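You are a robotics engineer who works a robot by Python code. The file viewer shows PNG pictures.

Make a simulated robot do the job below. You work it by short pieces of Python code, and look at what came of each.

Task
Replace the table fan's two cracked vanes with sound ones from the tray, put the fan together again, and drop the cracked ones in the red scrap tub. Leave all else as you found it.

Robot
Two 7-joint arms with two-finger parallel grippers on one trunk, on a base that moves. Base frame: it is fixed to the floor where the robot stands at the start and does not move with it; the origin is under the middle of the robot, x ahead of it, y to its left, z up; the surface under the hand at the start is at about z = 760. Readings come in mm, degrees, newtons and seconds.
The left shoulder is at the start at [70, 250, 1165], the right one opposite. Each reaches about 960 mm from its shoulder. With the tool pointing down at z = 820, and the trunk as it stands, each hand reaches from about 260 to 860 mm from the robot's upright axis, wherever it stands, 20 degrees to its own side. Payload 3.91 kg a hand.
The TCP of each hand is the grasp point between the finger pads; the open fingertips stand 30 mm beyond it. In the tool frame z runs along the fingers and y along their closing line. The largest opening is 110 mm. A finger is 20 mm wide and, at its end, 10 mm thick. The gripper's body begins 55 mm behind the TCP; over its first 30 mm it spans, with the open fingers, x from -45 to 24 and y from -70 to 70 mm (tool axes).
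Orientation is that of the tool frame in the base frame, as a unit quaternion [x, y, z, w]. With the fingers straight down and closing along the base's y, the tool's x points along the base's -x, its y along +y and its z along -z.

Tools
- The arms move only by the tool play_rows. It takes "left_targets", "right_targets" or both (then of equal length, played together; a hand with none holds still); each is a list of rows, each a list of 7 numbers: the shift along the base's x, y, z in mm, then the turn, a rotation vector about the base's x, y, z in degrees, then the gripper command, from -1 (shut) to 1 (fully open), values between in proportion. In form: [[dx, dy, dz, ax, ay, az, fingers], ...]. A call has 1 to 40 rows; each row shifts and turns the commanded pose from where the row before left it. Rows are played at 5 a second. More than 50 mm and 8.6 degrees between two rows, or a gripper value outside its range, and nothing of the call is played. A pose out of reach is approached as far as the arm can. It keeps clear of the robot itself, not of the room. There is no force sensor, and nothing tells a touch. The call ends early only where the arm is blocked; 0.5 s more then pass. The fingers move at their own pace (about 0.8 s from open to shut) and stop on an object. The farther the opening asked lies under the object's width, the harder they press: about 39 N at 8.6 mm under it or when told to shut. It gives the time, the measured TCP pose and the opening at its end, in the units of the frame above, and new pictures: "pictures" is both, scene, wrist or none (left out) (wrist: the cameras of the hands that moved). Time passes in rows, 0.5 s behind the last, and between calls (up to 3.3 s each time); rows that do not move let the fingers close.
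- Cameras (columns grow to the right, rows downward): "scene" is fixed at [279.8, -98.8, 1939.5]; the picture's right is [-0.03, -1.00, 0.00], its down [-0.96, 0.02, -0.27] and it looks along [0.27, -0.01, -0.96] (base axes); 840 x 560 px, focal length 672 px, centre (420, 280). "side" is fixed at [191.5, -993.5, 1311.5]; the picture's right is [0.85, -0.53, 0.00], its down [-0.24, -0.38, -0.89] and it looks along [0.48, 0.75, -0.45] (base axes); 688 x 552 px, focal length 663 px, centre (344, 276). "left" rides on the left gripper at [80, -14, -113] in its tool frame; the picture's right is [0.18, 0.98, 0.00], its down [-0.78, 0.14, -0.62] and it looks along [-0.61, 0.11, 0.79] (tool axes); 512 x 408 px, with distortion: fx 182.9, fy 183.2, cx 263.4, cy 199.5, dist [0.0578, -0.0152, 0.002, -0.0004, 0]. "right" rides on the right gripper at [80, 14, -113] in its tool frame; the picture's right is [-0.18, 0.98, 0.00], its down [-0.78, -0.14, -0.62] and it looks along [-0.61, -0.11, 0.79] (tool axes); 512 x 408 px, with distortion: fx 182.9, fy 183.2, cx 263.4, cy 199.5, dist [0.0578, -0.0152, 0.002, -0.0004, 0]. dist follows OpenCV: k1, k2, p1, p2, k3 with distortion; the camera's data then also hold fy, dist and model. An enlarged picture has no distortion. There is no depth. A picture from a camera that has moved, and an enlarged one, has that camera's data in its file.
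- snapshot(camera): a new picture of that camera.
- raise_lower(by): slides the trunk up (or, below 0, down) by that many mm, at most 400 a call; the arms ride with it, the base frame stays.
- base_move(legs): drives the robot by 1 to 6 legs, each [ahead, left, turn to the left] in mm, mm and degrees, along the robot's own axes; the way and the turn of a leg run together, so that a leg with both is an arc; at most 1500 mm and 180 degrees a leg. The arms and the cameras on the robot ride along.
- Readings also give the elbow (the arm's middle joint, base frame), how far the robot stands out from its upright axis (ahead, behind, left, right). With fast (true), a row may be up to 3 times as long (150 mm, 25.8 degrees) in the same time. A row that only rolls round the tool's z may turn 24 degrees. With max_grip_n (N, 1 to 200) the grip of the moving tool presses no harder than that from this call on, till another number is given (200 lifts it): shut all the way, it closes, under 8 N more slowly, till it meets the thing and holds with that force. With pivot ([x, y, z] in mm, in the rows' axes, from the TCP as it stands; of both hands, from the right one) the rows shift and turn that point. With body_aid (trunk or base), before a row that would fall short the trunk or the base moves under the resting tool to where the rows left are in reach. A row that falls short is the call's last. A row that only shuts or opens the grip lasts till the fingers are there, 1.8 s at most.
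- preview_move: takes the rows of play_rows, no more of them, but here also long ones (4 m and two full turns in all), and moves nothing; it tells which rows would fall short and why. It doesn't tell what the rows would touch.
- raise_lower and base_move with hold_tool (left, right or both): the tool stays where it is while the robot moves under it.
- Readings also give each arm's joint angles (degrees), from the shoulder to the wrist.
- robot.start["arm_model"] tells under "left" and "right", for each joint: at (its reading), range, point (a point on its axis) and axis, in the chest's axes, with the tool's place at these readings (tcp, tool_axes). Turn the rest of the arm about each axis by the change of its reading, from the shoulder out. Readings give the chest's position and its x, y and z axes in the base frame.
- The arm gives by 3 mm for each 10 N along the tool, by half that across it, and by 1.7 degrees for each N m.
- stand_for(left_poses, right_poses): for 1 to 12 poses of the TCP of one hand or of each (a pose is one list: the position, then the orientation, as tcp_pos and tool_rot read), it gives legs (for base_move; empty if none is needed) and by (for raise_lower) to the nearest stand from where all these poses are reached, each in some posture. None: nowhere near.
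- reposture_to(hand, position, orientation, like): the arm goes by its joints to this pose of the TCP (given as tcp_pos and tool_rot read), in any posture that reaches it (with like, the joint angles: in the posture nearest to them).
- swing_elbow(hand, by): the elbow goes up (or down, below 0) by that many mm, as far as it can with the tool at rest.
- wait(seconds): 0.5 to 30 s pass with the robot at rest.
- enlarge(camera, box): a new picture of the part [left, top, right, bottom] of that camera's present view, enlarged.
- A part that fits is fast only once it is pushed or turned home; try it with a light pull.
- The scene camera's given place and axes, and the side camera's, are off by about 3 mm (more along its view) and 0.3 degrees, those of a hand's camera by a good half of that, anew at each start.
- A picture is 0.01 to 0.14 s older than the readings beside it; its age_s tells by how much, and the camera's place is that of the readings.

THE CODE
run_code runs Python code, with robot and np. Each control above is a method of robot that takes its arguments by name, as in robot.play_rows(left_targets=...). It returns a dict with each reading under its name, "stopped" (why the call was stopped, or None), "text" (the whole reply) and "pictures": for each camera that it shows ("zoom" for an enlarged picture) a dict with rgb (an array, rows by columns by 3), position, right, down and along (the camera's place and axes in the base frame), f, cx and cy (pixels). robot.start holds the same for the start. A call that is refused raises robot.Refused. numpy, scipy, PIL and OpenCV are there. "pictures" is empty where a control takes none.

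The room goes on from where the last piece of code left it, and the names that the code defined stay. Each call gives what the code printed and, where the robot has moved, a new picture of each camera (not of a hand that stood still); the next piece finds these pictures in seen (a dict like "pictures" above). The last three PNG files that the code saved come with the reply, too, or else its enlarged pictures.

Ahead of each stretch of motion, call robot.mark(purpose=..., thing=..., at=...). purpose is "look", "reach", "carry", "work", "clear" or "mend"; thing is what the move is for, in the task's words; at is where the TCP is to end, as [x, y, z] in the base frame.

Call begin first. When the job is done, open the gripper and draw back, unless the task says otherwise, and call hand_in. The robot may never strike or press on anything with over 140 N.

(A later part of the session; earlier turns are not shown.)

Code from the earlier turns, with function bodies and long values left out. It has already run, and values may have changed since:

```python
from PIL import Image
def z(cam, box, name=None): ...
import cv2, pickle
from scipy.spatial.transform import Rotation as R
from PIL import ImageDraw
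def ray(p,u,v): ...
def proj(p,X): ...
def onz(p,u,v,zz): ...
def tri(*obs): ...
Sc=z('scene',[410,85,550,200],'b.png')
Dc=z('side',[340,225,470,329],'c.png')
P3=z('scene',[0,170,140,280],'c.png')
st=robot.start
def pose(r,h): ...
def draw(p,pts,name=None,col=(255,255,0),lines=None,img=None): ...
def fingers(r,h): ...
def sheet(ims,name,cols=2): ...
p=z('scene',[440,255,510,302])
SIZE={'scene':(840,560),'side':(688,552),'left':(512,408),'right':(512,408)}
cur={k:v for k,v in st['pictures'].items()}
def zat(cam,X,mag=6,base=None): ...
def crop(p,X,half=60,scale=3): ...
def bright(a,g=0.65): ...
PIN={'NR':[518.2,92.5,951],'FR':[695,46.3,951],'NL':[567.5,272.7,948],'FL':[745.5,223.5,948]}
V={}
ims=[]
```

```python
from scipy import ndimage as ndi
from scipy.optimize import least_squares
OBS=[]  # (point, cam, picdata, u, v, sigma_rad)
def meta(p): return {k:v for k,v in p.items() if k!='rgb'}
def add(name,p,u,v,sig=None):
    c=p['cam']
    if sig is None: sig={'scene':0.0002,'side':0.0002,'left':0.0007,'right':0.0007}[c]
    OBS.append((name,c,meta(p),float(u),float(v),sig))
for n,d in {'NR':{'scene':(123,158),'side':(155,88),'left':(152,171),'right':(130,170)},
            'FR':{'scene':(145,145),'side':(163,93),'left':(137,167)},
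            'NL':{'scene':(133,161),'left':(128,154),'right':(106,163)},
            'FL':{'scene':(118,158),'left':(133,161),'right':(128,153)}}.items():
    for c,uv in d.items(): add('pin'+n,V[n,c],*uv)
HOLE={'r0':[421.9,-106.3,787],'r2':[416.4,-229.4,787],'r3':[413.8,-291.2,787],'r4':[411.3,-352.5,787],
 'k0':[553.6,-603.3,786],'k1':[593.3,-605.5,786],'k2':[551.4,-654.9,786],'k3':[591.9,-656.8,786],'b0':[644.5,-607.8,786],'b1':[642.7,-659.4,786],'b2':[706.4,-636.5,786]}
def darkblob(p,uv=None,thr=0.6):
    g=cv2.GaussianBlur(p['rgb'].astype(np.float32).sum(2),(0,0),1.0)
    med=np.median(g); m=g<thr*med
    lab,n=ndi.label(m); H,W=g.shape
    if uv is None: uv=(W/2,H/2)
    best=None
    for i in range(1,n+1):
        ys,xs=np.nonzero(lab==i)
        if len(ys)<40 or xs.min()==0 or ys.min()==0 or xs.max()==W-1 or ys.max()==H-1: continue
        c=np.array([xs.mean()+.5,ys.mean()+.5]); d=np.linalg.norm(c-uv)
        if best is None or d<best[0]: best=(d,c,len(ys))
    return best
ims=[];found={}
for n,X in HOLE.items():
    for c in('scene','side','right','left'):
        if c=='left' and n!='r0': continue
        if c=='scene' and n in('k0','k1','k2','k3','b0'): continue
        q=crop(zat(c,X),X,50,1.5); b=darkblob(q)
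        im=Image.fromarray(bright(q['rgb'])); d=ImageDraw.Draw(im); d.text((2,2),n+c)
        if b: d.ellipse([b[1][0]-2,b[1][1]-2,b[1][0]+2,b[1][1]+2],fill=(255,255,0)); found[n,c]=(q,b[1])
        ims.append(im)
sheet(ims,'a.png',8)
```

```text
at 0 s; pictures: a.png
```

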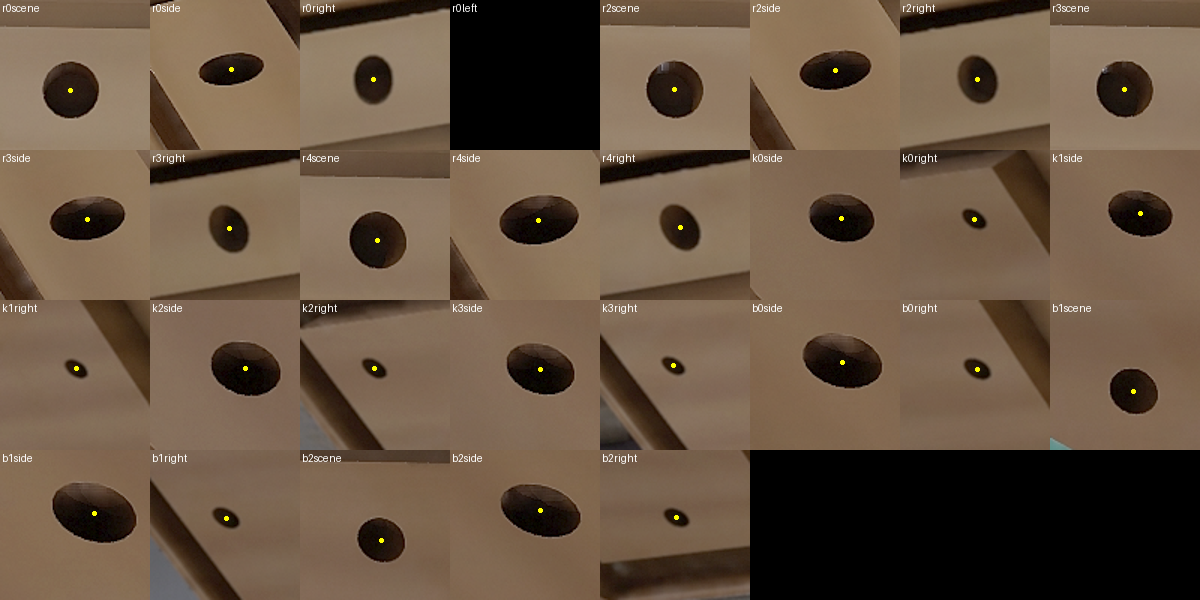

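```python
for (n,c),(q,uv) in found.items(): add(n,q,*uv)
CAMS=['scene','side','left','right']
CORR={c:np.zeros(6) for c in CAMS}
def axes(p):
    M=np.array([p['right'],p['down'],p['along']],float).T
    U,_,Vt=np.linalg.svd(M); return U@Vt
def fix(p,cam=None,corr=None):
    cam=cam or p['cam']; c=CORR[cam] if corr is None else corr
    q=dict(p); M=axes(p); q['position']=np.array(p['position'])+M@c[:3]
    M2=M@R.from_rotvec(np.radians(c[3:])).as_matrix()
    q['right'],q['down'],q['along']=M2.T; q['cam']=cam; q['fixed']=True
    return q
PTS={}
EXTRA=[]
def BA(verbose=True):
    names=sorted({o[0] for o in OBS})
    for n in names:
        if n not in PTS:
            ob=[(o[2],o[3],o[4]) for o in OBS if o[0]==n]
            PTS[n]=tri(*ob)[0]
    views=sorted({(o[1],tuple(np.round(o[2]['position'],1))) for o in OBS if o[1] in('left','right')})
    vi=[views.index((o[1],tuple(np.round(o[2]['position'],1)))) if o[1] in('left','right') else -1 for o in OBS]
    Ms=np.array([axes(o[2]) for o in OBS]); Ps=np.array([o[2]['position'] for o in OBS],float)
    xy=np.array([[(o[3]-o[2]['cx'])/o[2]['f'],(o[4]-o[2]['cy'])/o[2]['f']] for o in OBS]); sg=np.array([o[5] for o in OBS])
    dd=np.c_[xy,np.ones(len(xy))]; dd/=np.linalg.norm(dd,axis=1)[:,None]
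    ci=np.array([CAMS.index(o[1]) for o in OBS]); pi=np.array([names.index(o[0]) for o in OBS]); vi=np.array(vi)
    nv=len(views)
    sp=np.array([[3,3,5,.3,.3,.3]]*2+[[1.6,1.6,2.5,.18,.18,.18]]*2); sv=np.array([.25,.25,.25,.05,.05,.05])
    def unpack(x): return x[:24].reshape(4,6),x[24:24+6*nv].reshape(nv,6),x[24+6*nv:].reshape(-1,3)
    def errs(x):
        C,Vv,X=unpack(x); c=C[ci]+np.vstack([Vv,np.zeros(6)])[vi]
        loc=np.einsum('nji,nj->ni',Ms,X[pi]-Ps)-c[:,:3]
        loc=R.from_rotvec(np.radians(c[:,3:])).inv().apply(loc); dist=np.linalg.norm(loc,axis=1)
        return (loc/dist[:,None]-dd),dist
    def f(x):
        C,Vv,X=unpack(x); e,_=errs(x); P=dict(zip(names,X))
        ex=[np.atleast_1d(g(P)) for g in EXTRA]
        return np.concatenate([(e/sg[:,None]).ravel(),(C/sp).ravel(),(Vv/sv).ravel()]+ex)
    x0=np.concatenate([np.array([CORR[c] for c in CAMS]).ravel(),np.zeros(6*nv),np.array([PTS[n] for n in names]).ravel()])
    s=least_squares(f,x0,loss='soft_l1',f_scale=2.5)
    C,Vv,X=unpack(s.x); cov=np.linalg.pinv(s.jac.T@s.jac); sd=np.sqrt(np.diag(cov)); sC,_,sX=unpack(sd)
    for i,c in enumerate(CAMS): CORR[c]=C[i]
    for n,x in zip(names,X): PTS[n]=x
    e,dist=errs(s.x); em=np.linalg.norm(e,axis=1)*dist
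    if verbose:
        for i,c in enumerate(CAMS): print(c,C[i],sC[i])
        for i,n in enumerate(names): print(n,X[i],sX[i],'res',em[pi==i])
    return Vv
EXTRA.append(lambda P: np.array([P['pin'+n][2]-P['pinNR'][2] for n in('FR','NL','FL')])/0.4)
EXTRA.append(lambda P: np.array([P[n][2]-P['r0'][2] for n in('r2','r3','r4')]+[P[n][2]-P['k0'][2] for n in('k1','k2','k3','b0','b1','b2')])/0.2)
BA();
c=np.mean([PTS['pin'+n] for n in PIN],0); print(c)
for n in PIN: d=PTS['pin'+n]-c; print(n,np.hypot(*d[:2]),np.degrees(np.arctan2(d[1],d[0])))
```

```text
scene [-0.9  -0.63  4.58  0.1   0.06 -0.03] [2.   2.08 2.52 0.12 0.11 0.1 ]
side [-0.96  3.96  0.71 -0.06  0.06  0.11] [2.25 2.34 3.32 0.09 0.1  0.1 ]
left [-0.06 -0.08  0.62 -0.01  0.07 -0.01] [1.43 1.32 1.8  0.14 0.15 0.12]
right [-0.01  1.01 -3.31 -0.07  0.15  0.01] [1.2  1.22 1.72 0.11 0.1  0.1 ]
b0 [ 645.42 -609.66  782.57] [1.91 2.56 2.5 ] res [0.03 0.24]
b1 [ 643.24 -661.52  782.6 ] [1.94 2.69 2.5 ] res [0.04 0.01 0.09]
b2 [ 707.21 -638.16  782.57] [2.02 2.66 2.5 ] res [0.05 0.02 0.2 ]
k0 [ 553.71 -605.6   782.6 ] [1.78 2.51 2.49] res [0.01 0.11]
k1 [ 593.62 -607.28  782.6 ] [1.83 2.53 2.5 ] res [0.   0.03]
k2 [ 551.53 -657.49  782.62] [1.82 2.64 2.5 ] res [0.01 0.11]
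k3 [ 591.41 -659.21  782.62] [1.87 2.66 2.5 ] res [0.01 0.15]
pinFL [744.78 223.35 951.75] [2.07 1.57 2.18] res [0.25 0.28 0.47]
pinFR [697.13  45.8  951.54] [1.84 1.35 2.19] res [0.03 0.04 0.1 ]
pinNL [567.7  271.08 951.43] [1.7  1.56 2.17] res [0.18 0.2  0.3 ]
pinNR [519.9   93.61 951.64] [1.56 1.28 2.15] res [0.06 0.06 0.1  0.03]
r0 [ 422.88 -105.85  782.49] [1.56 1.36 2.46] res [0.04 0.07 0.12]
r2 [ 417.57 -229.68  782.48] [1.57 1.5  2.47] res [0.04 0.   0.11]
r3 [ 414.91 -291.64  782.48] [1.59 1.62 2.46] res [0.02 0.02 0.02]
r4 [ 412.31 -353.51  782.55] [1.61 1.75 2.46] res [0.05 0.05 0.08]
[632.38 158.46 951.59]
NR 129.83143364052992 -150.03399754979736
FR 129.94665582165584 -60.11124674761078
NL 129.87490975066083 119.86861764208761
FL 129.78590800498515 29.99770642290698
at 0 s; pictures: none, as the robot has not moved
```

```python
sc=fix(st['pictures']['scene'],'scene'); sd=fix(st['pictures']['side'],'side')
print('chair sheet TR',tri((sc,437,39),(sd,444,127)))
print('chair sheet TL',tri((sc,171,35),(sd,325,85)))
print('fan sheet TL',tri((sc,528,41),(sd,500,149)))
print('speaker',tri((sc,163,143),(sd,259,126)))
print('tub far-left',tri((fix(Sc,'scene'),232,76),(fix(Dc,'side'),560,127)), 'near right',tri((fix(Sc,'scene'),535,458),(fix(Dc,'side'),410,371)))
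print('tub rim', [onz(fix(Sc,'scene'),u,v,803) for u,v in[(222,68),(540,70),(547,463),(218,463)]])
print('table edge',onz(sc,300,398,760),onz(sc,100,396,760), 'cabinet foot',onz(sc,600,420,0),onz(sc,150,415,0))
def Q(psi,tilt=None):
    r=R.from_euler('z',psi,degrees=True)*R.from_quat([0,1,0,0])
    return r if tilt is None else R.from_rotvec(np.radians(tilt))*r
def P7(p,psi): return [float(a) for a in p]+[float(a) for a in Q(psi).as_quat()]
poses=[P7([520,94,973],30),P7([697,46,973],-60),P7([568,271,973],-60),P7([745,223,973],30),P7([745,223,1060],30),P7([591,-659,816],-60),P7([591,-659,816],30),P7([840,-210,900],0),P7([420,-170,812],0),P7([632,158,1100],0)]
r=robot.stand_for(right_poses=poses); print(r['text'])
```

```text
chair sheet TR (array([ 928.62, -142.51, 1024.28]), array([0.74, 0.74]))
chair sheet TL (array([ 943.94,  273.67, 1025.78]), array([0.28, 0.28]))
fan sheet TL (array([ 921.63, -284.45, 1022.34]), array([0.39, 0.39]))
speaker (array([795.81, 302.56, 950.52]), array([1.6, 1.6]))
tub far-left (array([ 947.27, -155.22,  800.5 ]), array([4.1, 4.1])) near right (array([ 789.44, -265.99,  798.15]), array([0.69, 0.69]))
tub rim [array([ 953.73, -153.1 ,  803.  ]), array([ 949.78, -276.58,  803.  ]), array([ 784.44, -269.35,  803.  ]), array([ 787.53, -146.05,  803.  ])]
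table edge [404.37 105.18 760.  ] [416.6  451.23 760.  ] cabinet foot [ 400.56 -612.05    0.  ] [446.87 659.58   0.  ]
legs: [[75.0, 0.0, 0.0], [0.0, 0.0, 30.0]]
by: 100.0
at 0 s; pictures: scene, side
```

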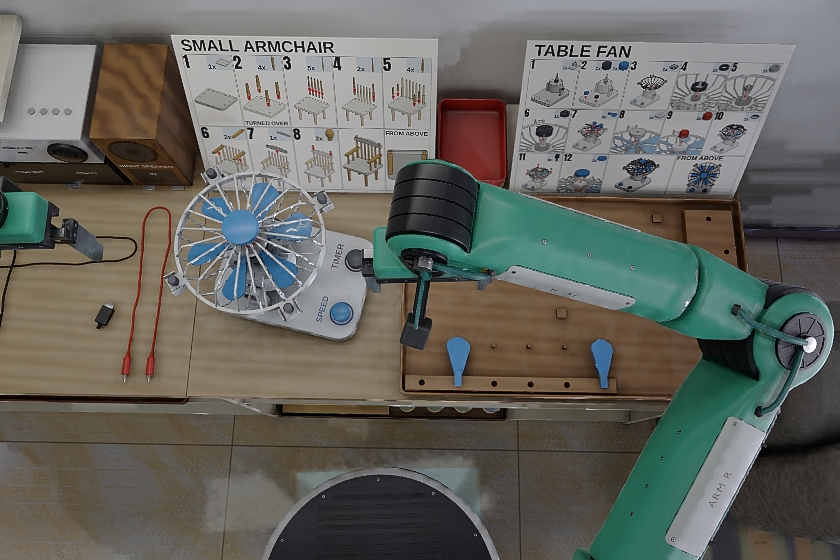

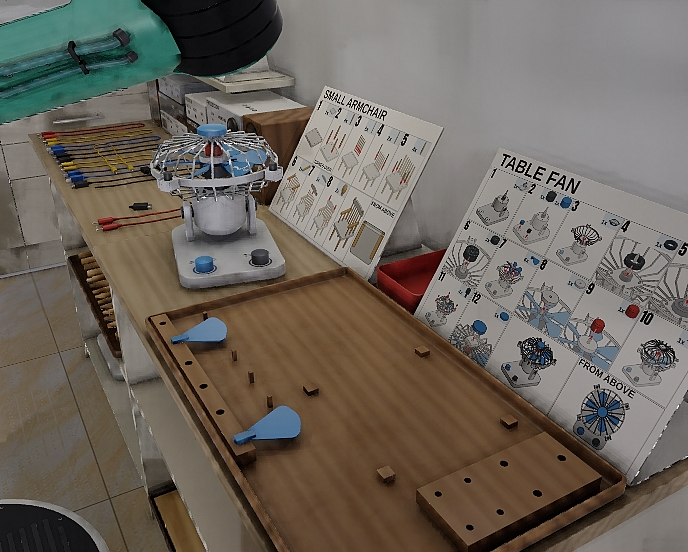

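```python
AM=st['arm_model']
def FK(h,q,chest,cax=None):
    m=AM[h]; Rm=np.eye(3); t=np.zeros(3); pts=[]
    for i in range(7):
        a=np.array(m['axis'][i]); a=a/np.linalg.norm(a); p=np.array(m['point'][i])
        pts.append(Rm@p+t)
        Ri=R.from_rotvec(a*np.radians(q[i]-m['at'][i])).as_matrix()
        t=Rm@(p-Ri@p)+t; Rm=Rm@Ri
    C=np.eye(3) if cax is None else np.array(cax).T
    return C@(Rm@np.array(m['tcp'])+t)+chest, C@Rm@np.array(m['tool_axes']).T, [C@p+chest for p in pts]
def IK(h,pos,rot,chest,q0):
    rg=np.array(AM[h]['range']); mid=rg.mean(1); half=(rg[:,1]-rg[:,0])/2
    def f(q):
        p,M,_=FK(h,q,chest)
        return np.concatenate([(p-pos),200*R.from_matrix(M@rot.as_matrix().T).as_rotvec(),0.01*(q-q0),0.5*((q-mid)/half)**5])
    s=least_squares(f,np.clip(q0,rg[:,0]+.1,rg[:,1]-.1),bounds=(rg[:,0],rg[:,1]))
    return s.x,np.linalg.norm(s.fun[:6])
q0=np.array(st['right_joint angles'])
for sh in([50,90,0],[60,110,0]):
    ch=np.array(st['chest position'])+sh; print(sh)
    for p,psi in [([520,94,973],30),([697,46,973],-60),([697,46,973],120),([568,271,973],-60),([745,223,973],30),([745,223,1060],30),([591,-659,816],-60),([591,-659,816],30),([850,-210,900],0),([420,-170,812],0),([632,158,1100],0),([632,158,1000],90),([632,158,1000],-120)]:
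        q,e=IK('right',np.array(p),Q(psi),ch,q0); print(p,psi,q.round(0),round(e,1),FK('right',q,ch)[2][3].round(0))
```

```text
[50, 90, 0]
[520, 94, 973] 30 [  90.   20.  -90.  110.  -90.   90. -120.] 0.0 [ 503. -276. 1166.]
[697, 46, 973] -60 [ 90.  19. -91.  81. -89.  89. -58.] 0.0 [ 504. -271. 1168.]
[697, 46, 973] 120 [ 127.    5. -147.  109. -113.   25. -172.] 126.9 [ 446. -185. 1396.]
[568, 271, 973] -60 [ 92.  -6. -92.  79. -88.  88. -35.] 0.0 [ 515.  -96. 1176.]
[745, 223, 973] 30 [  90.  -11.  -92.   42.  -88.   89. -157.] 0.0 [ 508.  -62. 1168.]
[745, 223, 1060] 30 [  97.  -12.  -90.   40.  -84.   95. -158.] 0.0 [ 503.  -56. 1216.]
[591, -659, 816] -60 [  71.   71.  -90.   54.  -84.   72. -138.] 0.0 [ 262. -531. 1118.]
[591, -659, 816] 30 [ 109.   73. -147.   81. -108.   46. -172.] 110.7 [ 248. -538. 1191.]
[850, -210, 900] 0 [  84.   24.  -91.   41.  -91.   84. -163.] 0.0 [ 493. -301. 1129.]
[420, -170, 812] 0 [  69.   64.  -99.  133. -116.   77. -106.] 0.0 [ 302. -509. 1094.]
[632, 158, 1100] 0 [ 102.    7.  -88.   80.  -79.   96. -106.] 0.0 [ 510. -190. 1250.]
[632, 158, 1000] 90 [  99.    9.  -99.   93.  -90.   81. -172.] 62.8 [ 513. -202. 1228.]
[632, 158, 1000] -120 [ 94.   8. -92.  83. -85.  89.  15.] 0.0 [ 517. -194. 1196.]
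[60, 110, 0]
[520, 94, 973] 30 [  90.   23.  -90.  114.  -90.   90. -119.] 0.0 [ 506. -276. 1165.]
[697, 46, 973] -60 [ 90.  22. -91.  85. -90.  89. -58.] 0.0 [ 507. -272. 1167.]
[697, 46, 973] 120 [ 128.    8. -147.  111. -114.   26. -172.] 125.6 [ 453. -181. 1397.]
[568, 271, 973] -60 [ 91.  -3. -92.  84. -88.  88. -33.] 0.0 [ 528.  -97. 1176.]
[745, 223, 973] 30 [  90.   -6.  -92.   50.  -88.   89. -153.] 0.0 [ 525.  -75. 1169.]
[745, 223, 1060] 30 [  97.   -7.  -90.   48.  -84.   95. -154.] 0.0 [ 521.  -70. 1218.]
[591, -659, 816] -60 [  71.   71.  -90.   51.  -83.   72. -141.] 0.0 [ 270. -512. 1117.]
[591, -659, 816] 30 [ 108.   74. -147.   80. -110.   46. -172.] 116.4 [ 250. -521. 1187.]
[850, -210, 900] 0 [  84.   27.  -91.   45.  -91.   84. -162.] 0.0 [ 494. -303. 1130.]
[420, -170, 812] 0 [  69.   68. -100.  135. -117.   76. -109.] 0.0 [ 288. -502. 1102.]
[632, 158, 1100] 0 [ 102.   10.  -88.   85.  -79.   96. -105.] 0.0 [ 518. -192. 1249.]
[632, 158, 1000] 90 [  99.   12.  -98.   97.  -90.   82. -172.] 59.8 [ 521. -201. 1227.]
[632, 158, 1000] -120 [ 94.  11. -92.  87. -86.  89.  16.] 0.0 [ 525. -197. 1195.]
at 0 s; pictures: none, as the robot has not moved
```

```python
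robot.mark(purpose='reach',thing='front guard pins of the table fan',at=[548,20,1213])
r=robot.base_move(legs=[[60,135,0]])
print(r['text'])
last=r
```

```text
time: 2.0
left_tcp_pos: [595.3, 470.7, 1206.5]
left_tool_rot: [-0.002, 1.0, -0.001, -0.001]
left_grip_width: 110.0
left_joint angles: [106.0, 56.1, -75.4, 100.3, 105.0, -115.2, 48.8]
left_elbow: [356.7, 707.7, 1236.3]
right_tcp_pos: [547.8, 19.7, 1212.9]
right_tool_rot: [-0.002, 1.0, -0.002, -0.001]
right_grip_width: 109.8
right_joint angles: [106.3, 32.8, -72.5, 106.0, -68.4, 110.6, -100.6]
right_elbow: [462.4, -313.4, 1268.7]
trunk travel left (down, up): [-600.0, 340.0]
robot x, y, heading: [60.7, 133.1, 0.0]
stands out: [594.0, 290.0, 651.0, 527.0]
chest position: [64.8, 134.9, 1166.1]
chest axes: [[1.0, 0.0019, -0.0036], [-0.0019, 1.0, -0.0003], [0.0036, 0.0003, 1.0]]
at 2 s; pictures: scene, right, left, side
```

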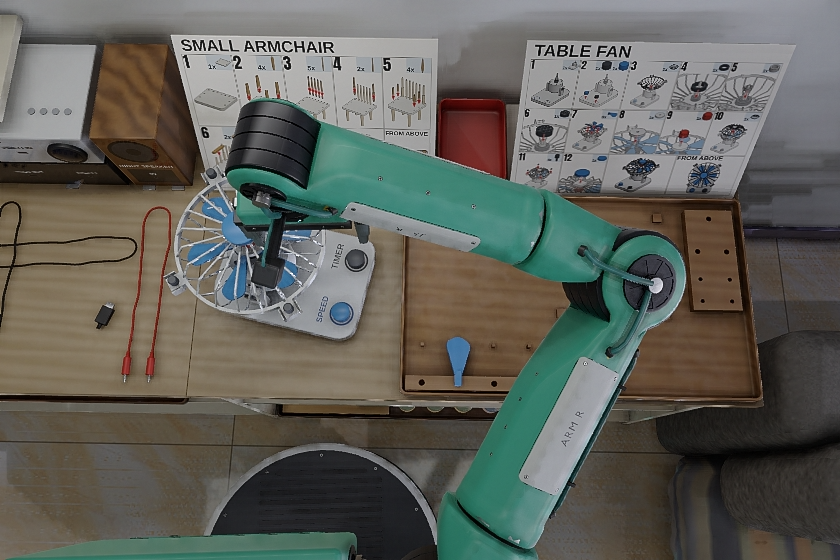

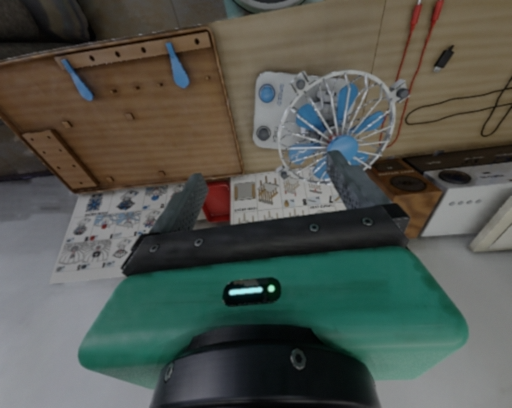

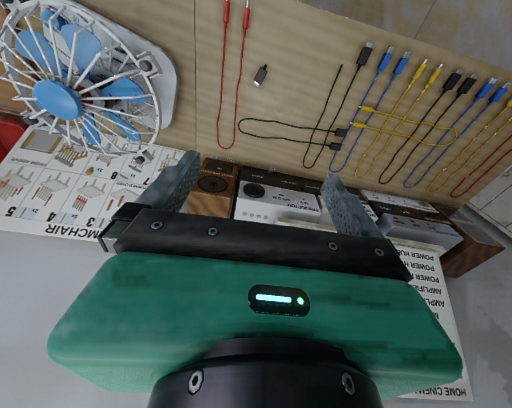

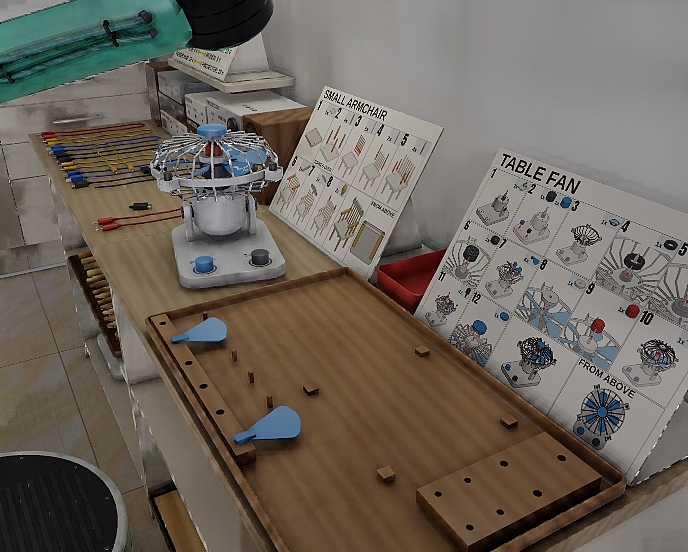

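```python
def upd():
    for k,v in seen.items():
        if k in CAMS: cur[k]=v
upd()
def Z(cam,X,mag=6):
    return zat(cam,X,mag,base=fix(cur[cam],cam))
def cropf(p,X,half=60,scale=3):
    u,v=proj(fix(p),X); l,t=int(round(u-half)),int(round(v-half))
    im=Image.fromarray(p['rgb']).crop((l,t,l+2*half,t+2*half)).resize((int(2*half*scale),int(2*half*scale)),Image.BICUBIC)
    q=dict(p); q['rgb']=np.array(im); q['f']=p['f']*scale; q['cx']=(p['cx']-l)*scale; q['cy']=(p['cy']-t)*scale
    return q
def circ(c,r,n=72,a0=0,a1=360):
    a=np.radians(np.linspace(a0,a1,n)); return np.array(c)+np.c_[r*np.cos(a),r*np.sin(a),0*a]
def pxmm(p,X):
    return p['f']/((np.array(X)-p['position'])@np.array(p['along']))
def edgefit(p,c,r,rng=25,sm=1.2):
    # shift of the projected circle that best follows an edge; returns pixel of its centre
    pf=fix(p); P=proj(pf,circ(c,r,120))[:-1]; cc=proj(pf,c)
    T=np.roll(P,-1,0)-np.roll(P,1,0); N=np.c_[T[:,1],-T[:,0]]; N/=np.linalg.norm(N,axis=1)[:,None]
    g=cv2.GaussianBlur(np.log(p['rgb'].astype(np.float32)+12),(0,0),sm)
    gx=cv2.Sobel(g,cv2.CV_32F,1,0); gy=cv2.Sobel(g,cv2.CV_32F,0,1)
    def score(S):
        U=(P[None,:,0]+S[:,0,None]-.5).astype(np.float32); Vv=(P[None,:,1]+S[:,1,None]-.5).astype(np.float32)
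        a=cv2.remap(gx,U,Vv,cv2.INTER_LINEAR); b=cv2.remap(gy,U,Vv,cv2.INTER_LINEAR)
        return np.sqrt(np.linalg.norm(a*N[None,:,0,None]+b*N[None,:,1,None],axis=2)).mean(1)
    s0=np.zeros(2)
    for rr,stp in((rng,1.),(1.5,.2)):
        a=np.arange(-rr,rr+.01,stp); S=np.array(np.meshgrid(a,a)).reshape(2,-1).T+s0; sc_=score(S); s0=S[sc_.argmax()]
    return cc+s0,P+s0,sc_.max()
def look(cam,X,r,half_mm=11,out=240,rng_mm=3,fit=True):
    q=Z(cam,X); k=pxmm(q,X); half=int(max(half_mm*k,12)); q=cropf(q,X,half,out/2/half); k=pxmm(q,X)
    im=Image.fromarray(bright(q['rgb'])); uv=None
    if fit:
        uv,P,s=edgefit(q,X,r,rng=min(int(rng_mm*k),60),sm=max(1.2,0.7*out/2/half)); d=ImageDraw.Draw(im)
        for u,v in P[::5]: d.ellipse([u-.8,v-.8,u+.8,v+.8],fill=(255,255,0))
        d.ellipse([uv[0]-1.5,uv[1]-1.5,uv[0]+1.5,uv[1]+1.5],fill=(255,0,0))
    return q,uv,im
for k_ in [('pinNR',V['NR','scene'],134/2),('r0',found['r0','scene'][0],57/2),('k2',found['k2','side'][0],70/2)]:
    print(k_[0],k_[2]/pxmm(k_[1],PTS[k_[0]]))
print('head', 160/pxmm(V['NR','side'],PTS['pinNR']))
RAD=lambda n: 5.7 if n.startswith('pin') else {'r':5.5,'k':4.2,'b':5.0}[n[0]]
pend={};ims=[]
for n,c in [('k0','scene'),('k1','scene'),('k2','scene'),('k3','scene'),('b0','scene'),('pinNR','right'),('pinFR','right'),('pinNL','right'),('r0','right'),('r2','right'),('r4','right'),('k0','right'),('k3','right'),('b2','right'),('pinNL','left'),('pinFL','left')]:
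    q,uv,im=look(c,PTS[n],RAD(n)); ImageDraw.Draw(im).text((2,2),n+' '+c,fill=(255,0,0)); ims.append(im); pend[n,c]=(q,uv)
sheet(ims,'a.png',4)
```

```text
pinNR 5.617794677609042
r0 5.46944581169764
k2 3.906595636277754
head 15.323841823235519
at 2 s; pictures: a.png
```

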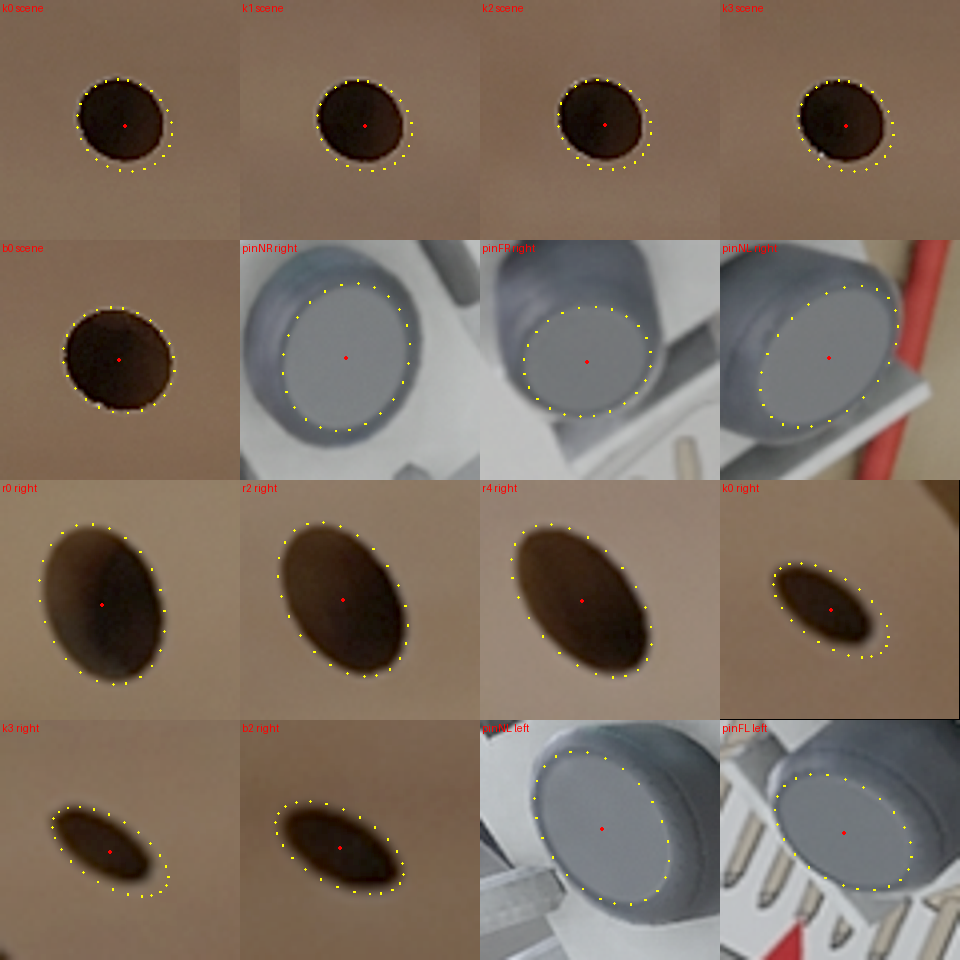

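```python
import inspect
RAD=lambda n: 5.6 if n.startswith('pin') else {'r':5.42,'k':3.82,'b':4.85}[n[0]]
for (n,c),(q,uv) in pend.items():
    uv,_,_=edgefit(q,PTS[n],RAD(n),rng=25,sm=2); add(n,q,*uv)
SV=np.array([.45,.45,.45,.08,.08,.08])
def BA(verbose=True,only=None):
    names=sorted({o[0] for o in OBS})
    for n in names:
        if n not in PTS:
            PTS[n]=tri(*[(o[2],o[3],o[4]) for o in OBS if o[0]==n])[0]
    key=lambda o:(o[1],tuple(np.round(o[2]['position'],1)))
    views=sorted({key(o) for o in OBS if o[1] in('left','right')})
    vi=np.array([views.index(key(o)) if o[1] in('left','right') else -1 for o in OBS])
    Ms=np.array([axes(o[2]) for o in OBS]); Ps=np.array([o[2]['position'] for o in OBS],float)
    xy=np.array([[(o[3]-o[2]['cx'])/o[2]['f'],(o[4]-o[2]['cy'])/o[2]['f']] for o in OBS]); sg=np.array([o[5] for o in OBS])
    dd=np.c_[xy,np.ones(len(xy))]; dd/=np.linalg.norm(dd,axis=1)[:,None]
    ci=np.array([CAMS.index(o[1]) for o in OBS]); pi=np.array([names.index(o[0]) for o in OBS]); nv=len(views)
    sp=np.array([[3,3,5,.3,.3,.3]]*2+[[1.6,1.6,2.5,.18,.18,.18]]*2)
    def unpack(x): return x[:24].reshape(4,6),x[24:24+6*nv].reshape(nv,6),x[24+6*nv:].reshape(-1,3)
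    def errs(x):
        C,Vv,X=unpack(x); c=C[ci]+np.vstack([Vv,np.zeros(6)])[vi]
        loc=np.einsum('nji,nj->ni',Ms,X[pi]-Ps)-c[:,:3]
        loc=R.from_rotvec(np.radians(c[:,3:])).inv().apply(loc); dist=np.linalg.norm(loc,axis=1)
        return (loc/dist[:,None]-dd),dist
    def f(x):
        C,Vv,X=unpack(x); e,_=errs(x); P=dict(zip(names,X)); P['_C']=C
        return np.concatenate([(e/sg[:,None]).ravel(),(C/sp).ravel(),(Vv/SV).ravel()]+[np.atleast_1d(g(P)) for g in EXTRA])
    x0=np.concatenate([np.array([CORR[c] for c in CAMS]).ravel(),np.zeros(6*nv),np.array([PTS[n] for n in names]).ravel()])
    s=least_squares(f,x0,loss='soft_l1',f_scale=2.5)
    C,Vv,X=unpack(s.x); sd=np.sqrt(np.diag(np.linalg.pinv(s.jac.T@s.jac))); sC,_,sX=unpack(sd)
    for i,c in enumerate(CAMS): CORR[c]=C[i]
    for n,x in zip(names,X): PTS[n]=x
    e,dist=errs(s.x); em=np.linalg.norm(e,axis=1)*dist
    if verbose:
        for i,c in enumerate(CAMS): print(c,C[i],sC[i])
        for i,n in enumerate(names):
            if only is None or n.startswith(only): print(n,X[i],sX[i],'maxres %.2f'%em[pi==i].max())
    return dict(zip(views,Vv))
vv=BA(); print(vv)
q=Z('side',PTS['pinFR']); q=cropf(q,PTS['pinFR']-[0,0,10],110,3.5); q['rgb']=bright(q['rgb'],.8)
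X=PTS['pinFR']; er=np.array([np.cos(np.radians(-60)),np.sin(np.radians(-60)),0]); et=np.array([-er[1],er[0],0]); ez=np.array([0,0,1.])
draw(fix(q),None,'a.png',lines=[circ(X,5.6),circ(X-2*ez,7.5),circ(X-12*ez,7.5)])
pinq=q
```

```text
scene [-0.75 -0.15  5.33  0.12  0.05 -0.06] [1.92 1.93 2.33 0.1  0.1  0.09]
side [-1.2   3.81  1.57 -0.02  0.05  0.07] [2.15 2.18 3.1  0.08 0.1  0.09]
left [-0.64 -0.07  0.33  0.    0.06 -0.07] [1.38 1.3  1.78 0.14 0.14 0.12]
right [ 0.49  1.03 -3.35 -0.06  0.16  0.  ] [1.18 1.19 1.71 0.1  0.09 0.09]
b0 [ 645.35 -608.94  783.34] [1.81 2.36 2.22] maxres 0.20
b1 [ 643.18 -660.77  783.38] [1.85 2.48 2.23] maxres 0.10
b2 [ 707.07 -637.39  783.37] [1.9  2.46 2.23] maxres 0.15
k0 [ 553.66 -605.02  783.4 ] [1.74 2.32 2.22] maxres 0.13
k1 [ 593.54 -606.67  783.41] [1.77 2.34 2.22] maxres 0.03
k2 [ 551.49 -656.87  783.44] [1.79 2.44 2.22] maxres 0.09
k3 [ 591.34 -658.55  783.43] [1.81 2.46 2.23] maxres 0.12
pinFL [744.05 222.98 952.45] [1.84 1.42 1.98] maxres 0.47
pinFR [696.6   45.66 952.32] [1.67 1.3  1.97] maxres 0.19
pinNL [567.17 270.57 952.02] [1.58 1.37 1.95] maxres 0.23
pinNR [519.54  93.31 952.34] [1.48 1.22 1.94] maxres 0.16
r0 [ 422.85 -105.88  783.22] [1.52 1.36 2.18] maxres 0.19
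r2 [ 417.6  -229.55  783.22] [1.54 1.5  2.19] maxres 0.17
r3 [ 414.97 -291.45  783.2 ] [1.56 1.59 2.19] maxres 0.05
r4 [ 412.4  -353.24  783.26] [1.58 1.71 2.18] maxres 0.11
{('left', (np.float64(456.3), np.float64(320.7), np.float64(1320.9))): array([ 0.11, -0.12, -0.04,  0.02,  0.03,  0.02]), ('left', (np.float64(515.0), np.float64(456.4), np.float64(1320.8))): array([-0.16,  0.12,  0.05, -0.02, -0.02, -0.03]), ('right', (np.float64(407.7), np.float64(-100.1), np.float64(1326.1))): array([-0.25,  0.05, -0.05, -0.02, -0.  , -0.02]), ('right', (np.float64(466.7), np.float64(34.6), np.float64(1326.0))): array([ 0.29,  0.03, -0.05,  0.01,  0.03,  0.02])}
at 2 s; pictures: a.png
```

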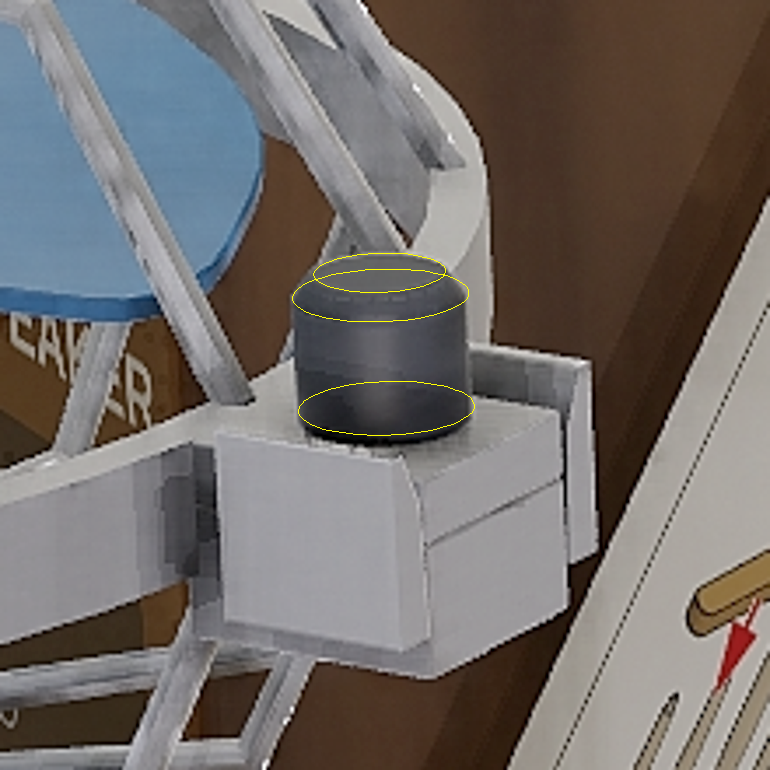

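```python
from scipy.spatial.transform import Slerp
CMD={h:{'p':pose(last,h)[0],'R':pose(last,h)[1],'w':110.} for h in('left','right')}
LOG=[]
def plan(h,wps,vmax=45,acc=16,rmax=7.5,blend=40,vend=None):
    """wps: list of (pos,rot or None,width or None). Smooth rows through them."""
    P=[CMD[h]['p'].copy()];Rs=[CMD[h]['R']];W=[CMD[h]['w']]
    for w in wps:
        w=list(w)+[None]*(3-len(w))
        P.append(np.array(w[0],float) if w[0] is not None else P[-1]);Rs.append(w[1] if w[1] is not None else Rs[-1]);W.append(W[-1] if w[2] is None else w[2])
    P=np.array(P); k=vmax/rmax
    L=np.array([max(np.linalg.norm(P[i+1]-P[i]),k*np.degrees((Rs[i+1]*Rs[i].inv()).magnitude()),1e-3) for i in range(len(P)-1)])
    S=np.r_[0,np.cumsum(L)]; sl=Slerp(S,R.concatenate(Rs))
    lin=lambda s:np.array([np.interp(s,S,P[:,j]) for j in range(3)])
    def pos(s):
        for i in range(1,len(P)-1):
            b=min(blend,L[i-1]*.45,L[i]*.45)
            if abs(s-S[i])<b:
                t=(s-S[i]+b)/(2*b); return (1-t)**2*lin(S[i]-b)+2*t*(1-t)*P[i]+t*t*lin(S[i]+b)
        return lin(s)
    T=S[-1]; n=1
    while True:
        v=np.array([min(vmax,acc*(i+.7),(acc if vend is None else vend)*(n-i-.3)) for i in range(n)])
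        if v.sum()>=T: break
        n+=1
    ss=np.minimum(np.cumsum(v*T/v.sum()),T)
    return [(pos(s),sl(s),float(np.interp(s,S,W))) for s in ss]
def torows(h,traj):
    p,Rm=CMD[h]['p'],CMD[h]['R'];rows=[]
    for q,Rq,w in traj:
        rows.append([*map(float,q-p),*map(float,np.degrees((Rq*Rm.inv()).as_rotvec())),float(np.clip(w/55-1,-1,1))]);p,Rm=q,Rq
    return rows
def report(r,h):
    p,Rm=pose(r,h); e=p-CMD[h]['p']; er=np.degrees((Rm*CMD[h]['R'].inv()).as_rotvec())
    LOG.append((h,CMD[h]['p'].copy(),e,er))
    print(h,'t',r['time'],'cmd',CMD[h]['p'],'err',e,'rot',er,'w',r[h+'_grip_width'],'j7',r[h+'_joint angles'][6],'stop',r['stopped'])
def play(h,traj,quiet=False,**kw):
    global last
    for i in range(0,len(traj),40):
        part=traj[i:i+40]; r=robot.play_rows(**{h+'_targets':torows(h,part)},pictures='both',**kw)
        CMD[h]={'p':part[-1][0].copy(),'R':part[-1][1],'w':part[-1][2]}; last=r
        for k_,v in r['pictures'].items():
            if k_ in CAMS: cur[k_]=v
        if not quiet: report(r,h)
        if r['stopped']: print(r['text']); raise RuntimeError('stopped')
    return r
def go(wps,h='right',kw={},**k): return play(h,plan(h,wps,**k),**kw)
def grip(w,h='right',n=1,**kw): return play(h,[(CMD[h]['p'],CMD[h]['R'],w)]*n,**kw)
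def mark(purpose,thing,at): robot.mark(purpose=purpose,thing=thing,at=[round(float(a),1) for a in at])
X=PTS['pinNR']+[0,0,30+22]
mark('reach','near-right guard pin',PTS['pinNR']+[0,0,22])
r=go([(X+[0,0,60],Q(30),32),(X,None,None)]); print(r['text'])
```

```text
right t 4.8 cmd [ 519.54   93.31 1004.34] err [-0.74 -0.71  0.46] rot [ 0.    0.   -0.34] w 32.4 j7 -119.5 stop None
time: 4.8
left_tcp_pos: [595.6, 471.2, 1205.5]
left_tool_rot: [-0.002, 1.0, -0.001, -0.001]
left_grip_width: 110.0
left_joint angles: [106.0, 56.1, -75.5, 100.4, 105.0, -115.2, 48.8]
left_elbow: [356.7, 707.7, 1236.3]
right_tcp_pos: [518.8, 92.6, 1004.8]
right_tool_rot: [-0.256, 0.967, 0.0, 0.0]
right_grip_width: 32.4
right_joint angles: [95.3, 27.0, -90.7, 117.1, -85.2, 89.3, -119.5]
right_elbow: [496.5, -276.0, 1197.0]
right joints allow a turn about the tool's z of: [290.0, -50.0]
trunk travel left (down, up): [-600.0, 340.0]
robot x, y, heading: [60.7, 133.0, 0.0]
stands out: [595.0, 290.0, 652.0, 477.0]
chest position: [64.4, 136.5, 1165.0]
chest axes: [[1.0, 0.0019, -0.0038], [-0.0019, 1.0, -0.001], [0.0038, 0.001, 1.0]]
at 5 s; pictures: scene, right, side
```

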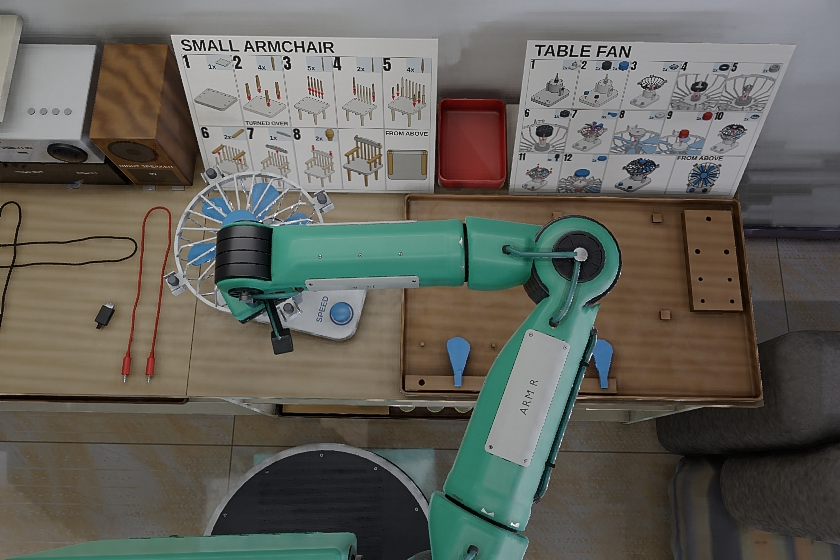

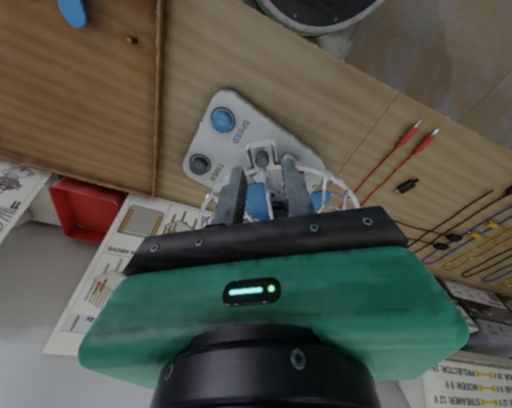

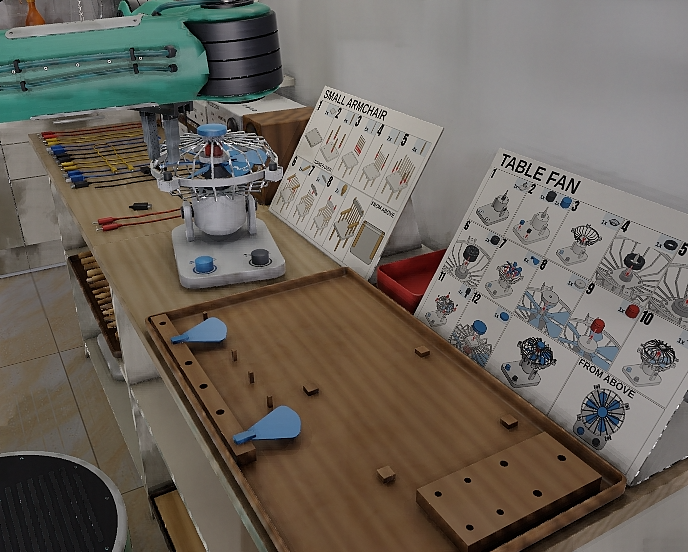

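```python
q,uv,im=look('right',PTS['pinNR'],5.6,out=400); add('pinNR',q,*uv,sig=0.0005)
vv=BA(only='pin')
def showf(cam,X,half_mm=35,out=600,extra=[],r=None,g=.75):
    q=Z(cam,X,mag=min(6,min(SIZE[cam])/(2*half_mm*pxmm(cur[cam],X)))); k=pxmm(q,X); half=int(half_mm*k); q=cropf(q,X,half,out/2/half); q['rgb']=bright(q['rgb'],g)
    return q,draw(fix(q),None,lines=(fingers(r or last,'right') if r is not False else [])+extra)
T=pose(last,'right')[0]
ims=[]
for c in('right','side','scene','left'):
    q,im=showf(c,T-[0,0,35],extra=[circ(PTS['pinNR'],5.6)]); ims.append(im)
sheet(ims,'a.png')
```

```text
scene [-0.66  0.21  4.59  0.09  0.04 -0.06] [1.84 1.89 2.15 0.1  0.1  0.09]
side [-1.76  3.96  0.9  -0.02  0.04  0.09] [2.03 2.15 2.74 0.08 0.1  0.09]
left [-0.28 -0.36 -0.4   0.02  0.06 -0.06] [1.3  1.25 1.65 0.13 0.14 0.12]
right [ 0.23  0.59 -4.17 -0.04  0.16  0.01] [0.98 1.07 1.53 0.1  0.09 0.09]
pinFL [743.2  223.24 952.67] [1.64 1.3  1.95] maxres 0.47
pinFR [695.76  45.85 952.51] [1.45 1.13 1.95] maxres 0.22
pinNL [566.29 270.84 952.27] [1.31 1.26 1.92] maxres 0.24
pinNR [518.63  93.52 952.56] [1.16 1.05 1.92] maxres 0.17
at 5 s; pictures: a.png
```

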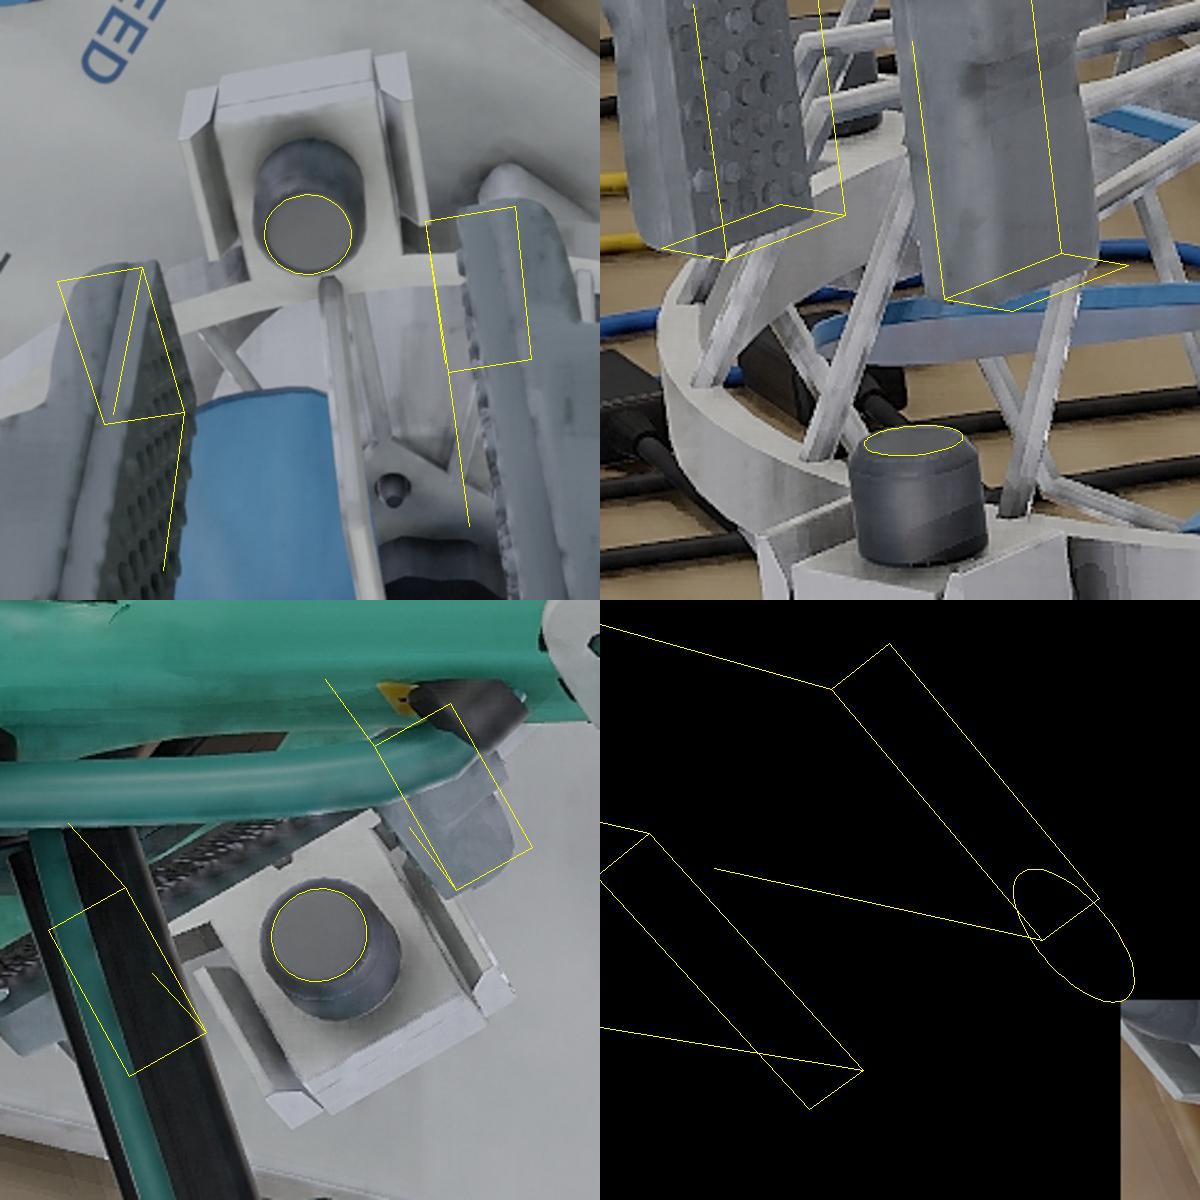

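```python
import os
print(sorted(os.listdir('.'))[:12], len(os.listdir('.')))
def toolcam(p,r,h='right'):
    t,Rm=pose(r,h); q=dict(p); q['position']=Rm.inv().apply(np.array(p['position'])-t)
    for k_ in('right','down','along'): q[k_]=Rm.inv().apply(p[k_])
    return q
print(meta(toolcam(cur['right'],last)))
F1=z('right',[205,145,290,213]);F1['cam']='right'
F2=z('right',[245,145,330,213]);F2['cam']='right'
F3=z('right',[130,190,270,302]);F4=z('right',[280,170,420,282])
def up(p,s=2,g=.6): return Image.fromarray(bright(p['rgb'],g)).resize((p['rgb'].shape[1]*s,p['rgb'].shape[0]*s),Image.BICUBIC)
up(F1).save('a.png');up(F2).save('b.png');sheet([up(F3,1),up(F4,1)],'c.png')
```

```text
['.link', '.mark', '.new', '.shown', 'a.png', 'b.png', 'c.png', 'now.json', 'pics', 'printed.txt'] 10
{'position': array([  80.95,   16.28, -113.3 ]), 'right': array([-0.18,  0.98, -0.  ]), 'down': array([-0.78, -0.14, -0.61]), 'along': array([-0.6 , -0.11,  0.79]), 'f': 182.9, 'cx': 263.4, 'cy': 199.5, 'fy': 183.2, 'dist': array([ 0.06, -0.02,  0.  , -0.  ,  0.  ]), 'model': 'radial', 'age_s': 0.092}
at 5 s; pictures: a.png, b.png, c.png
```

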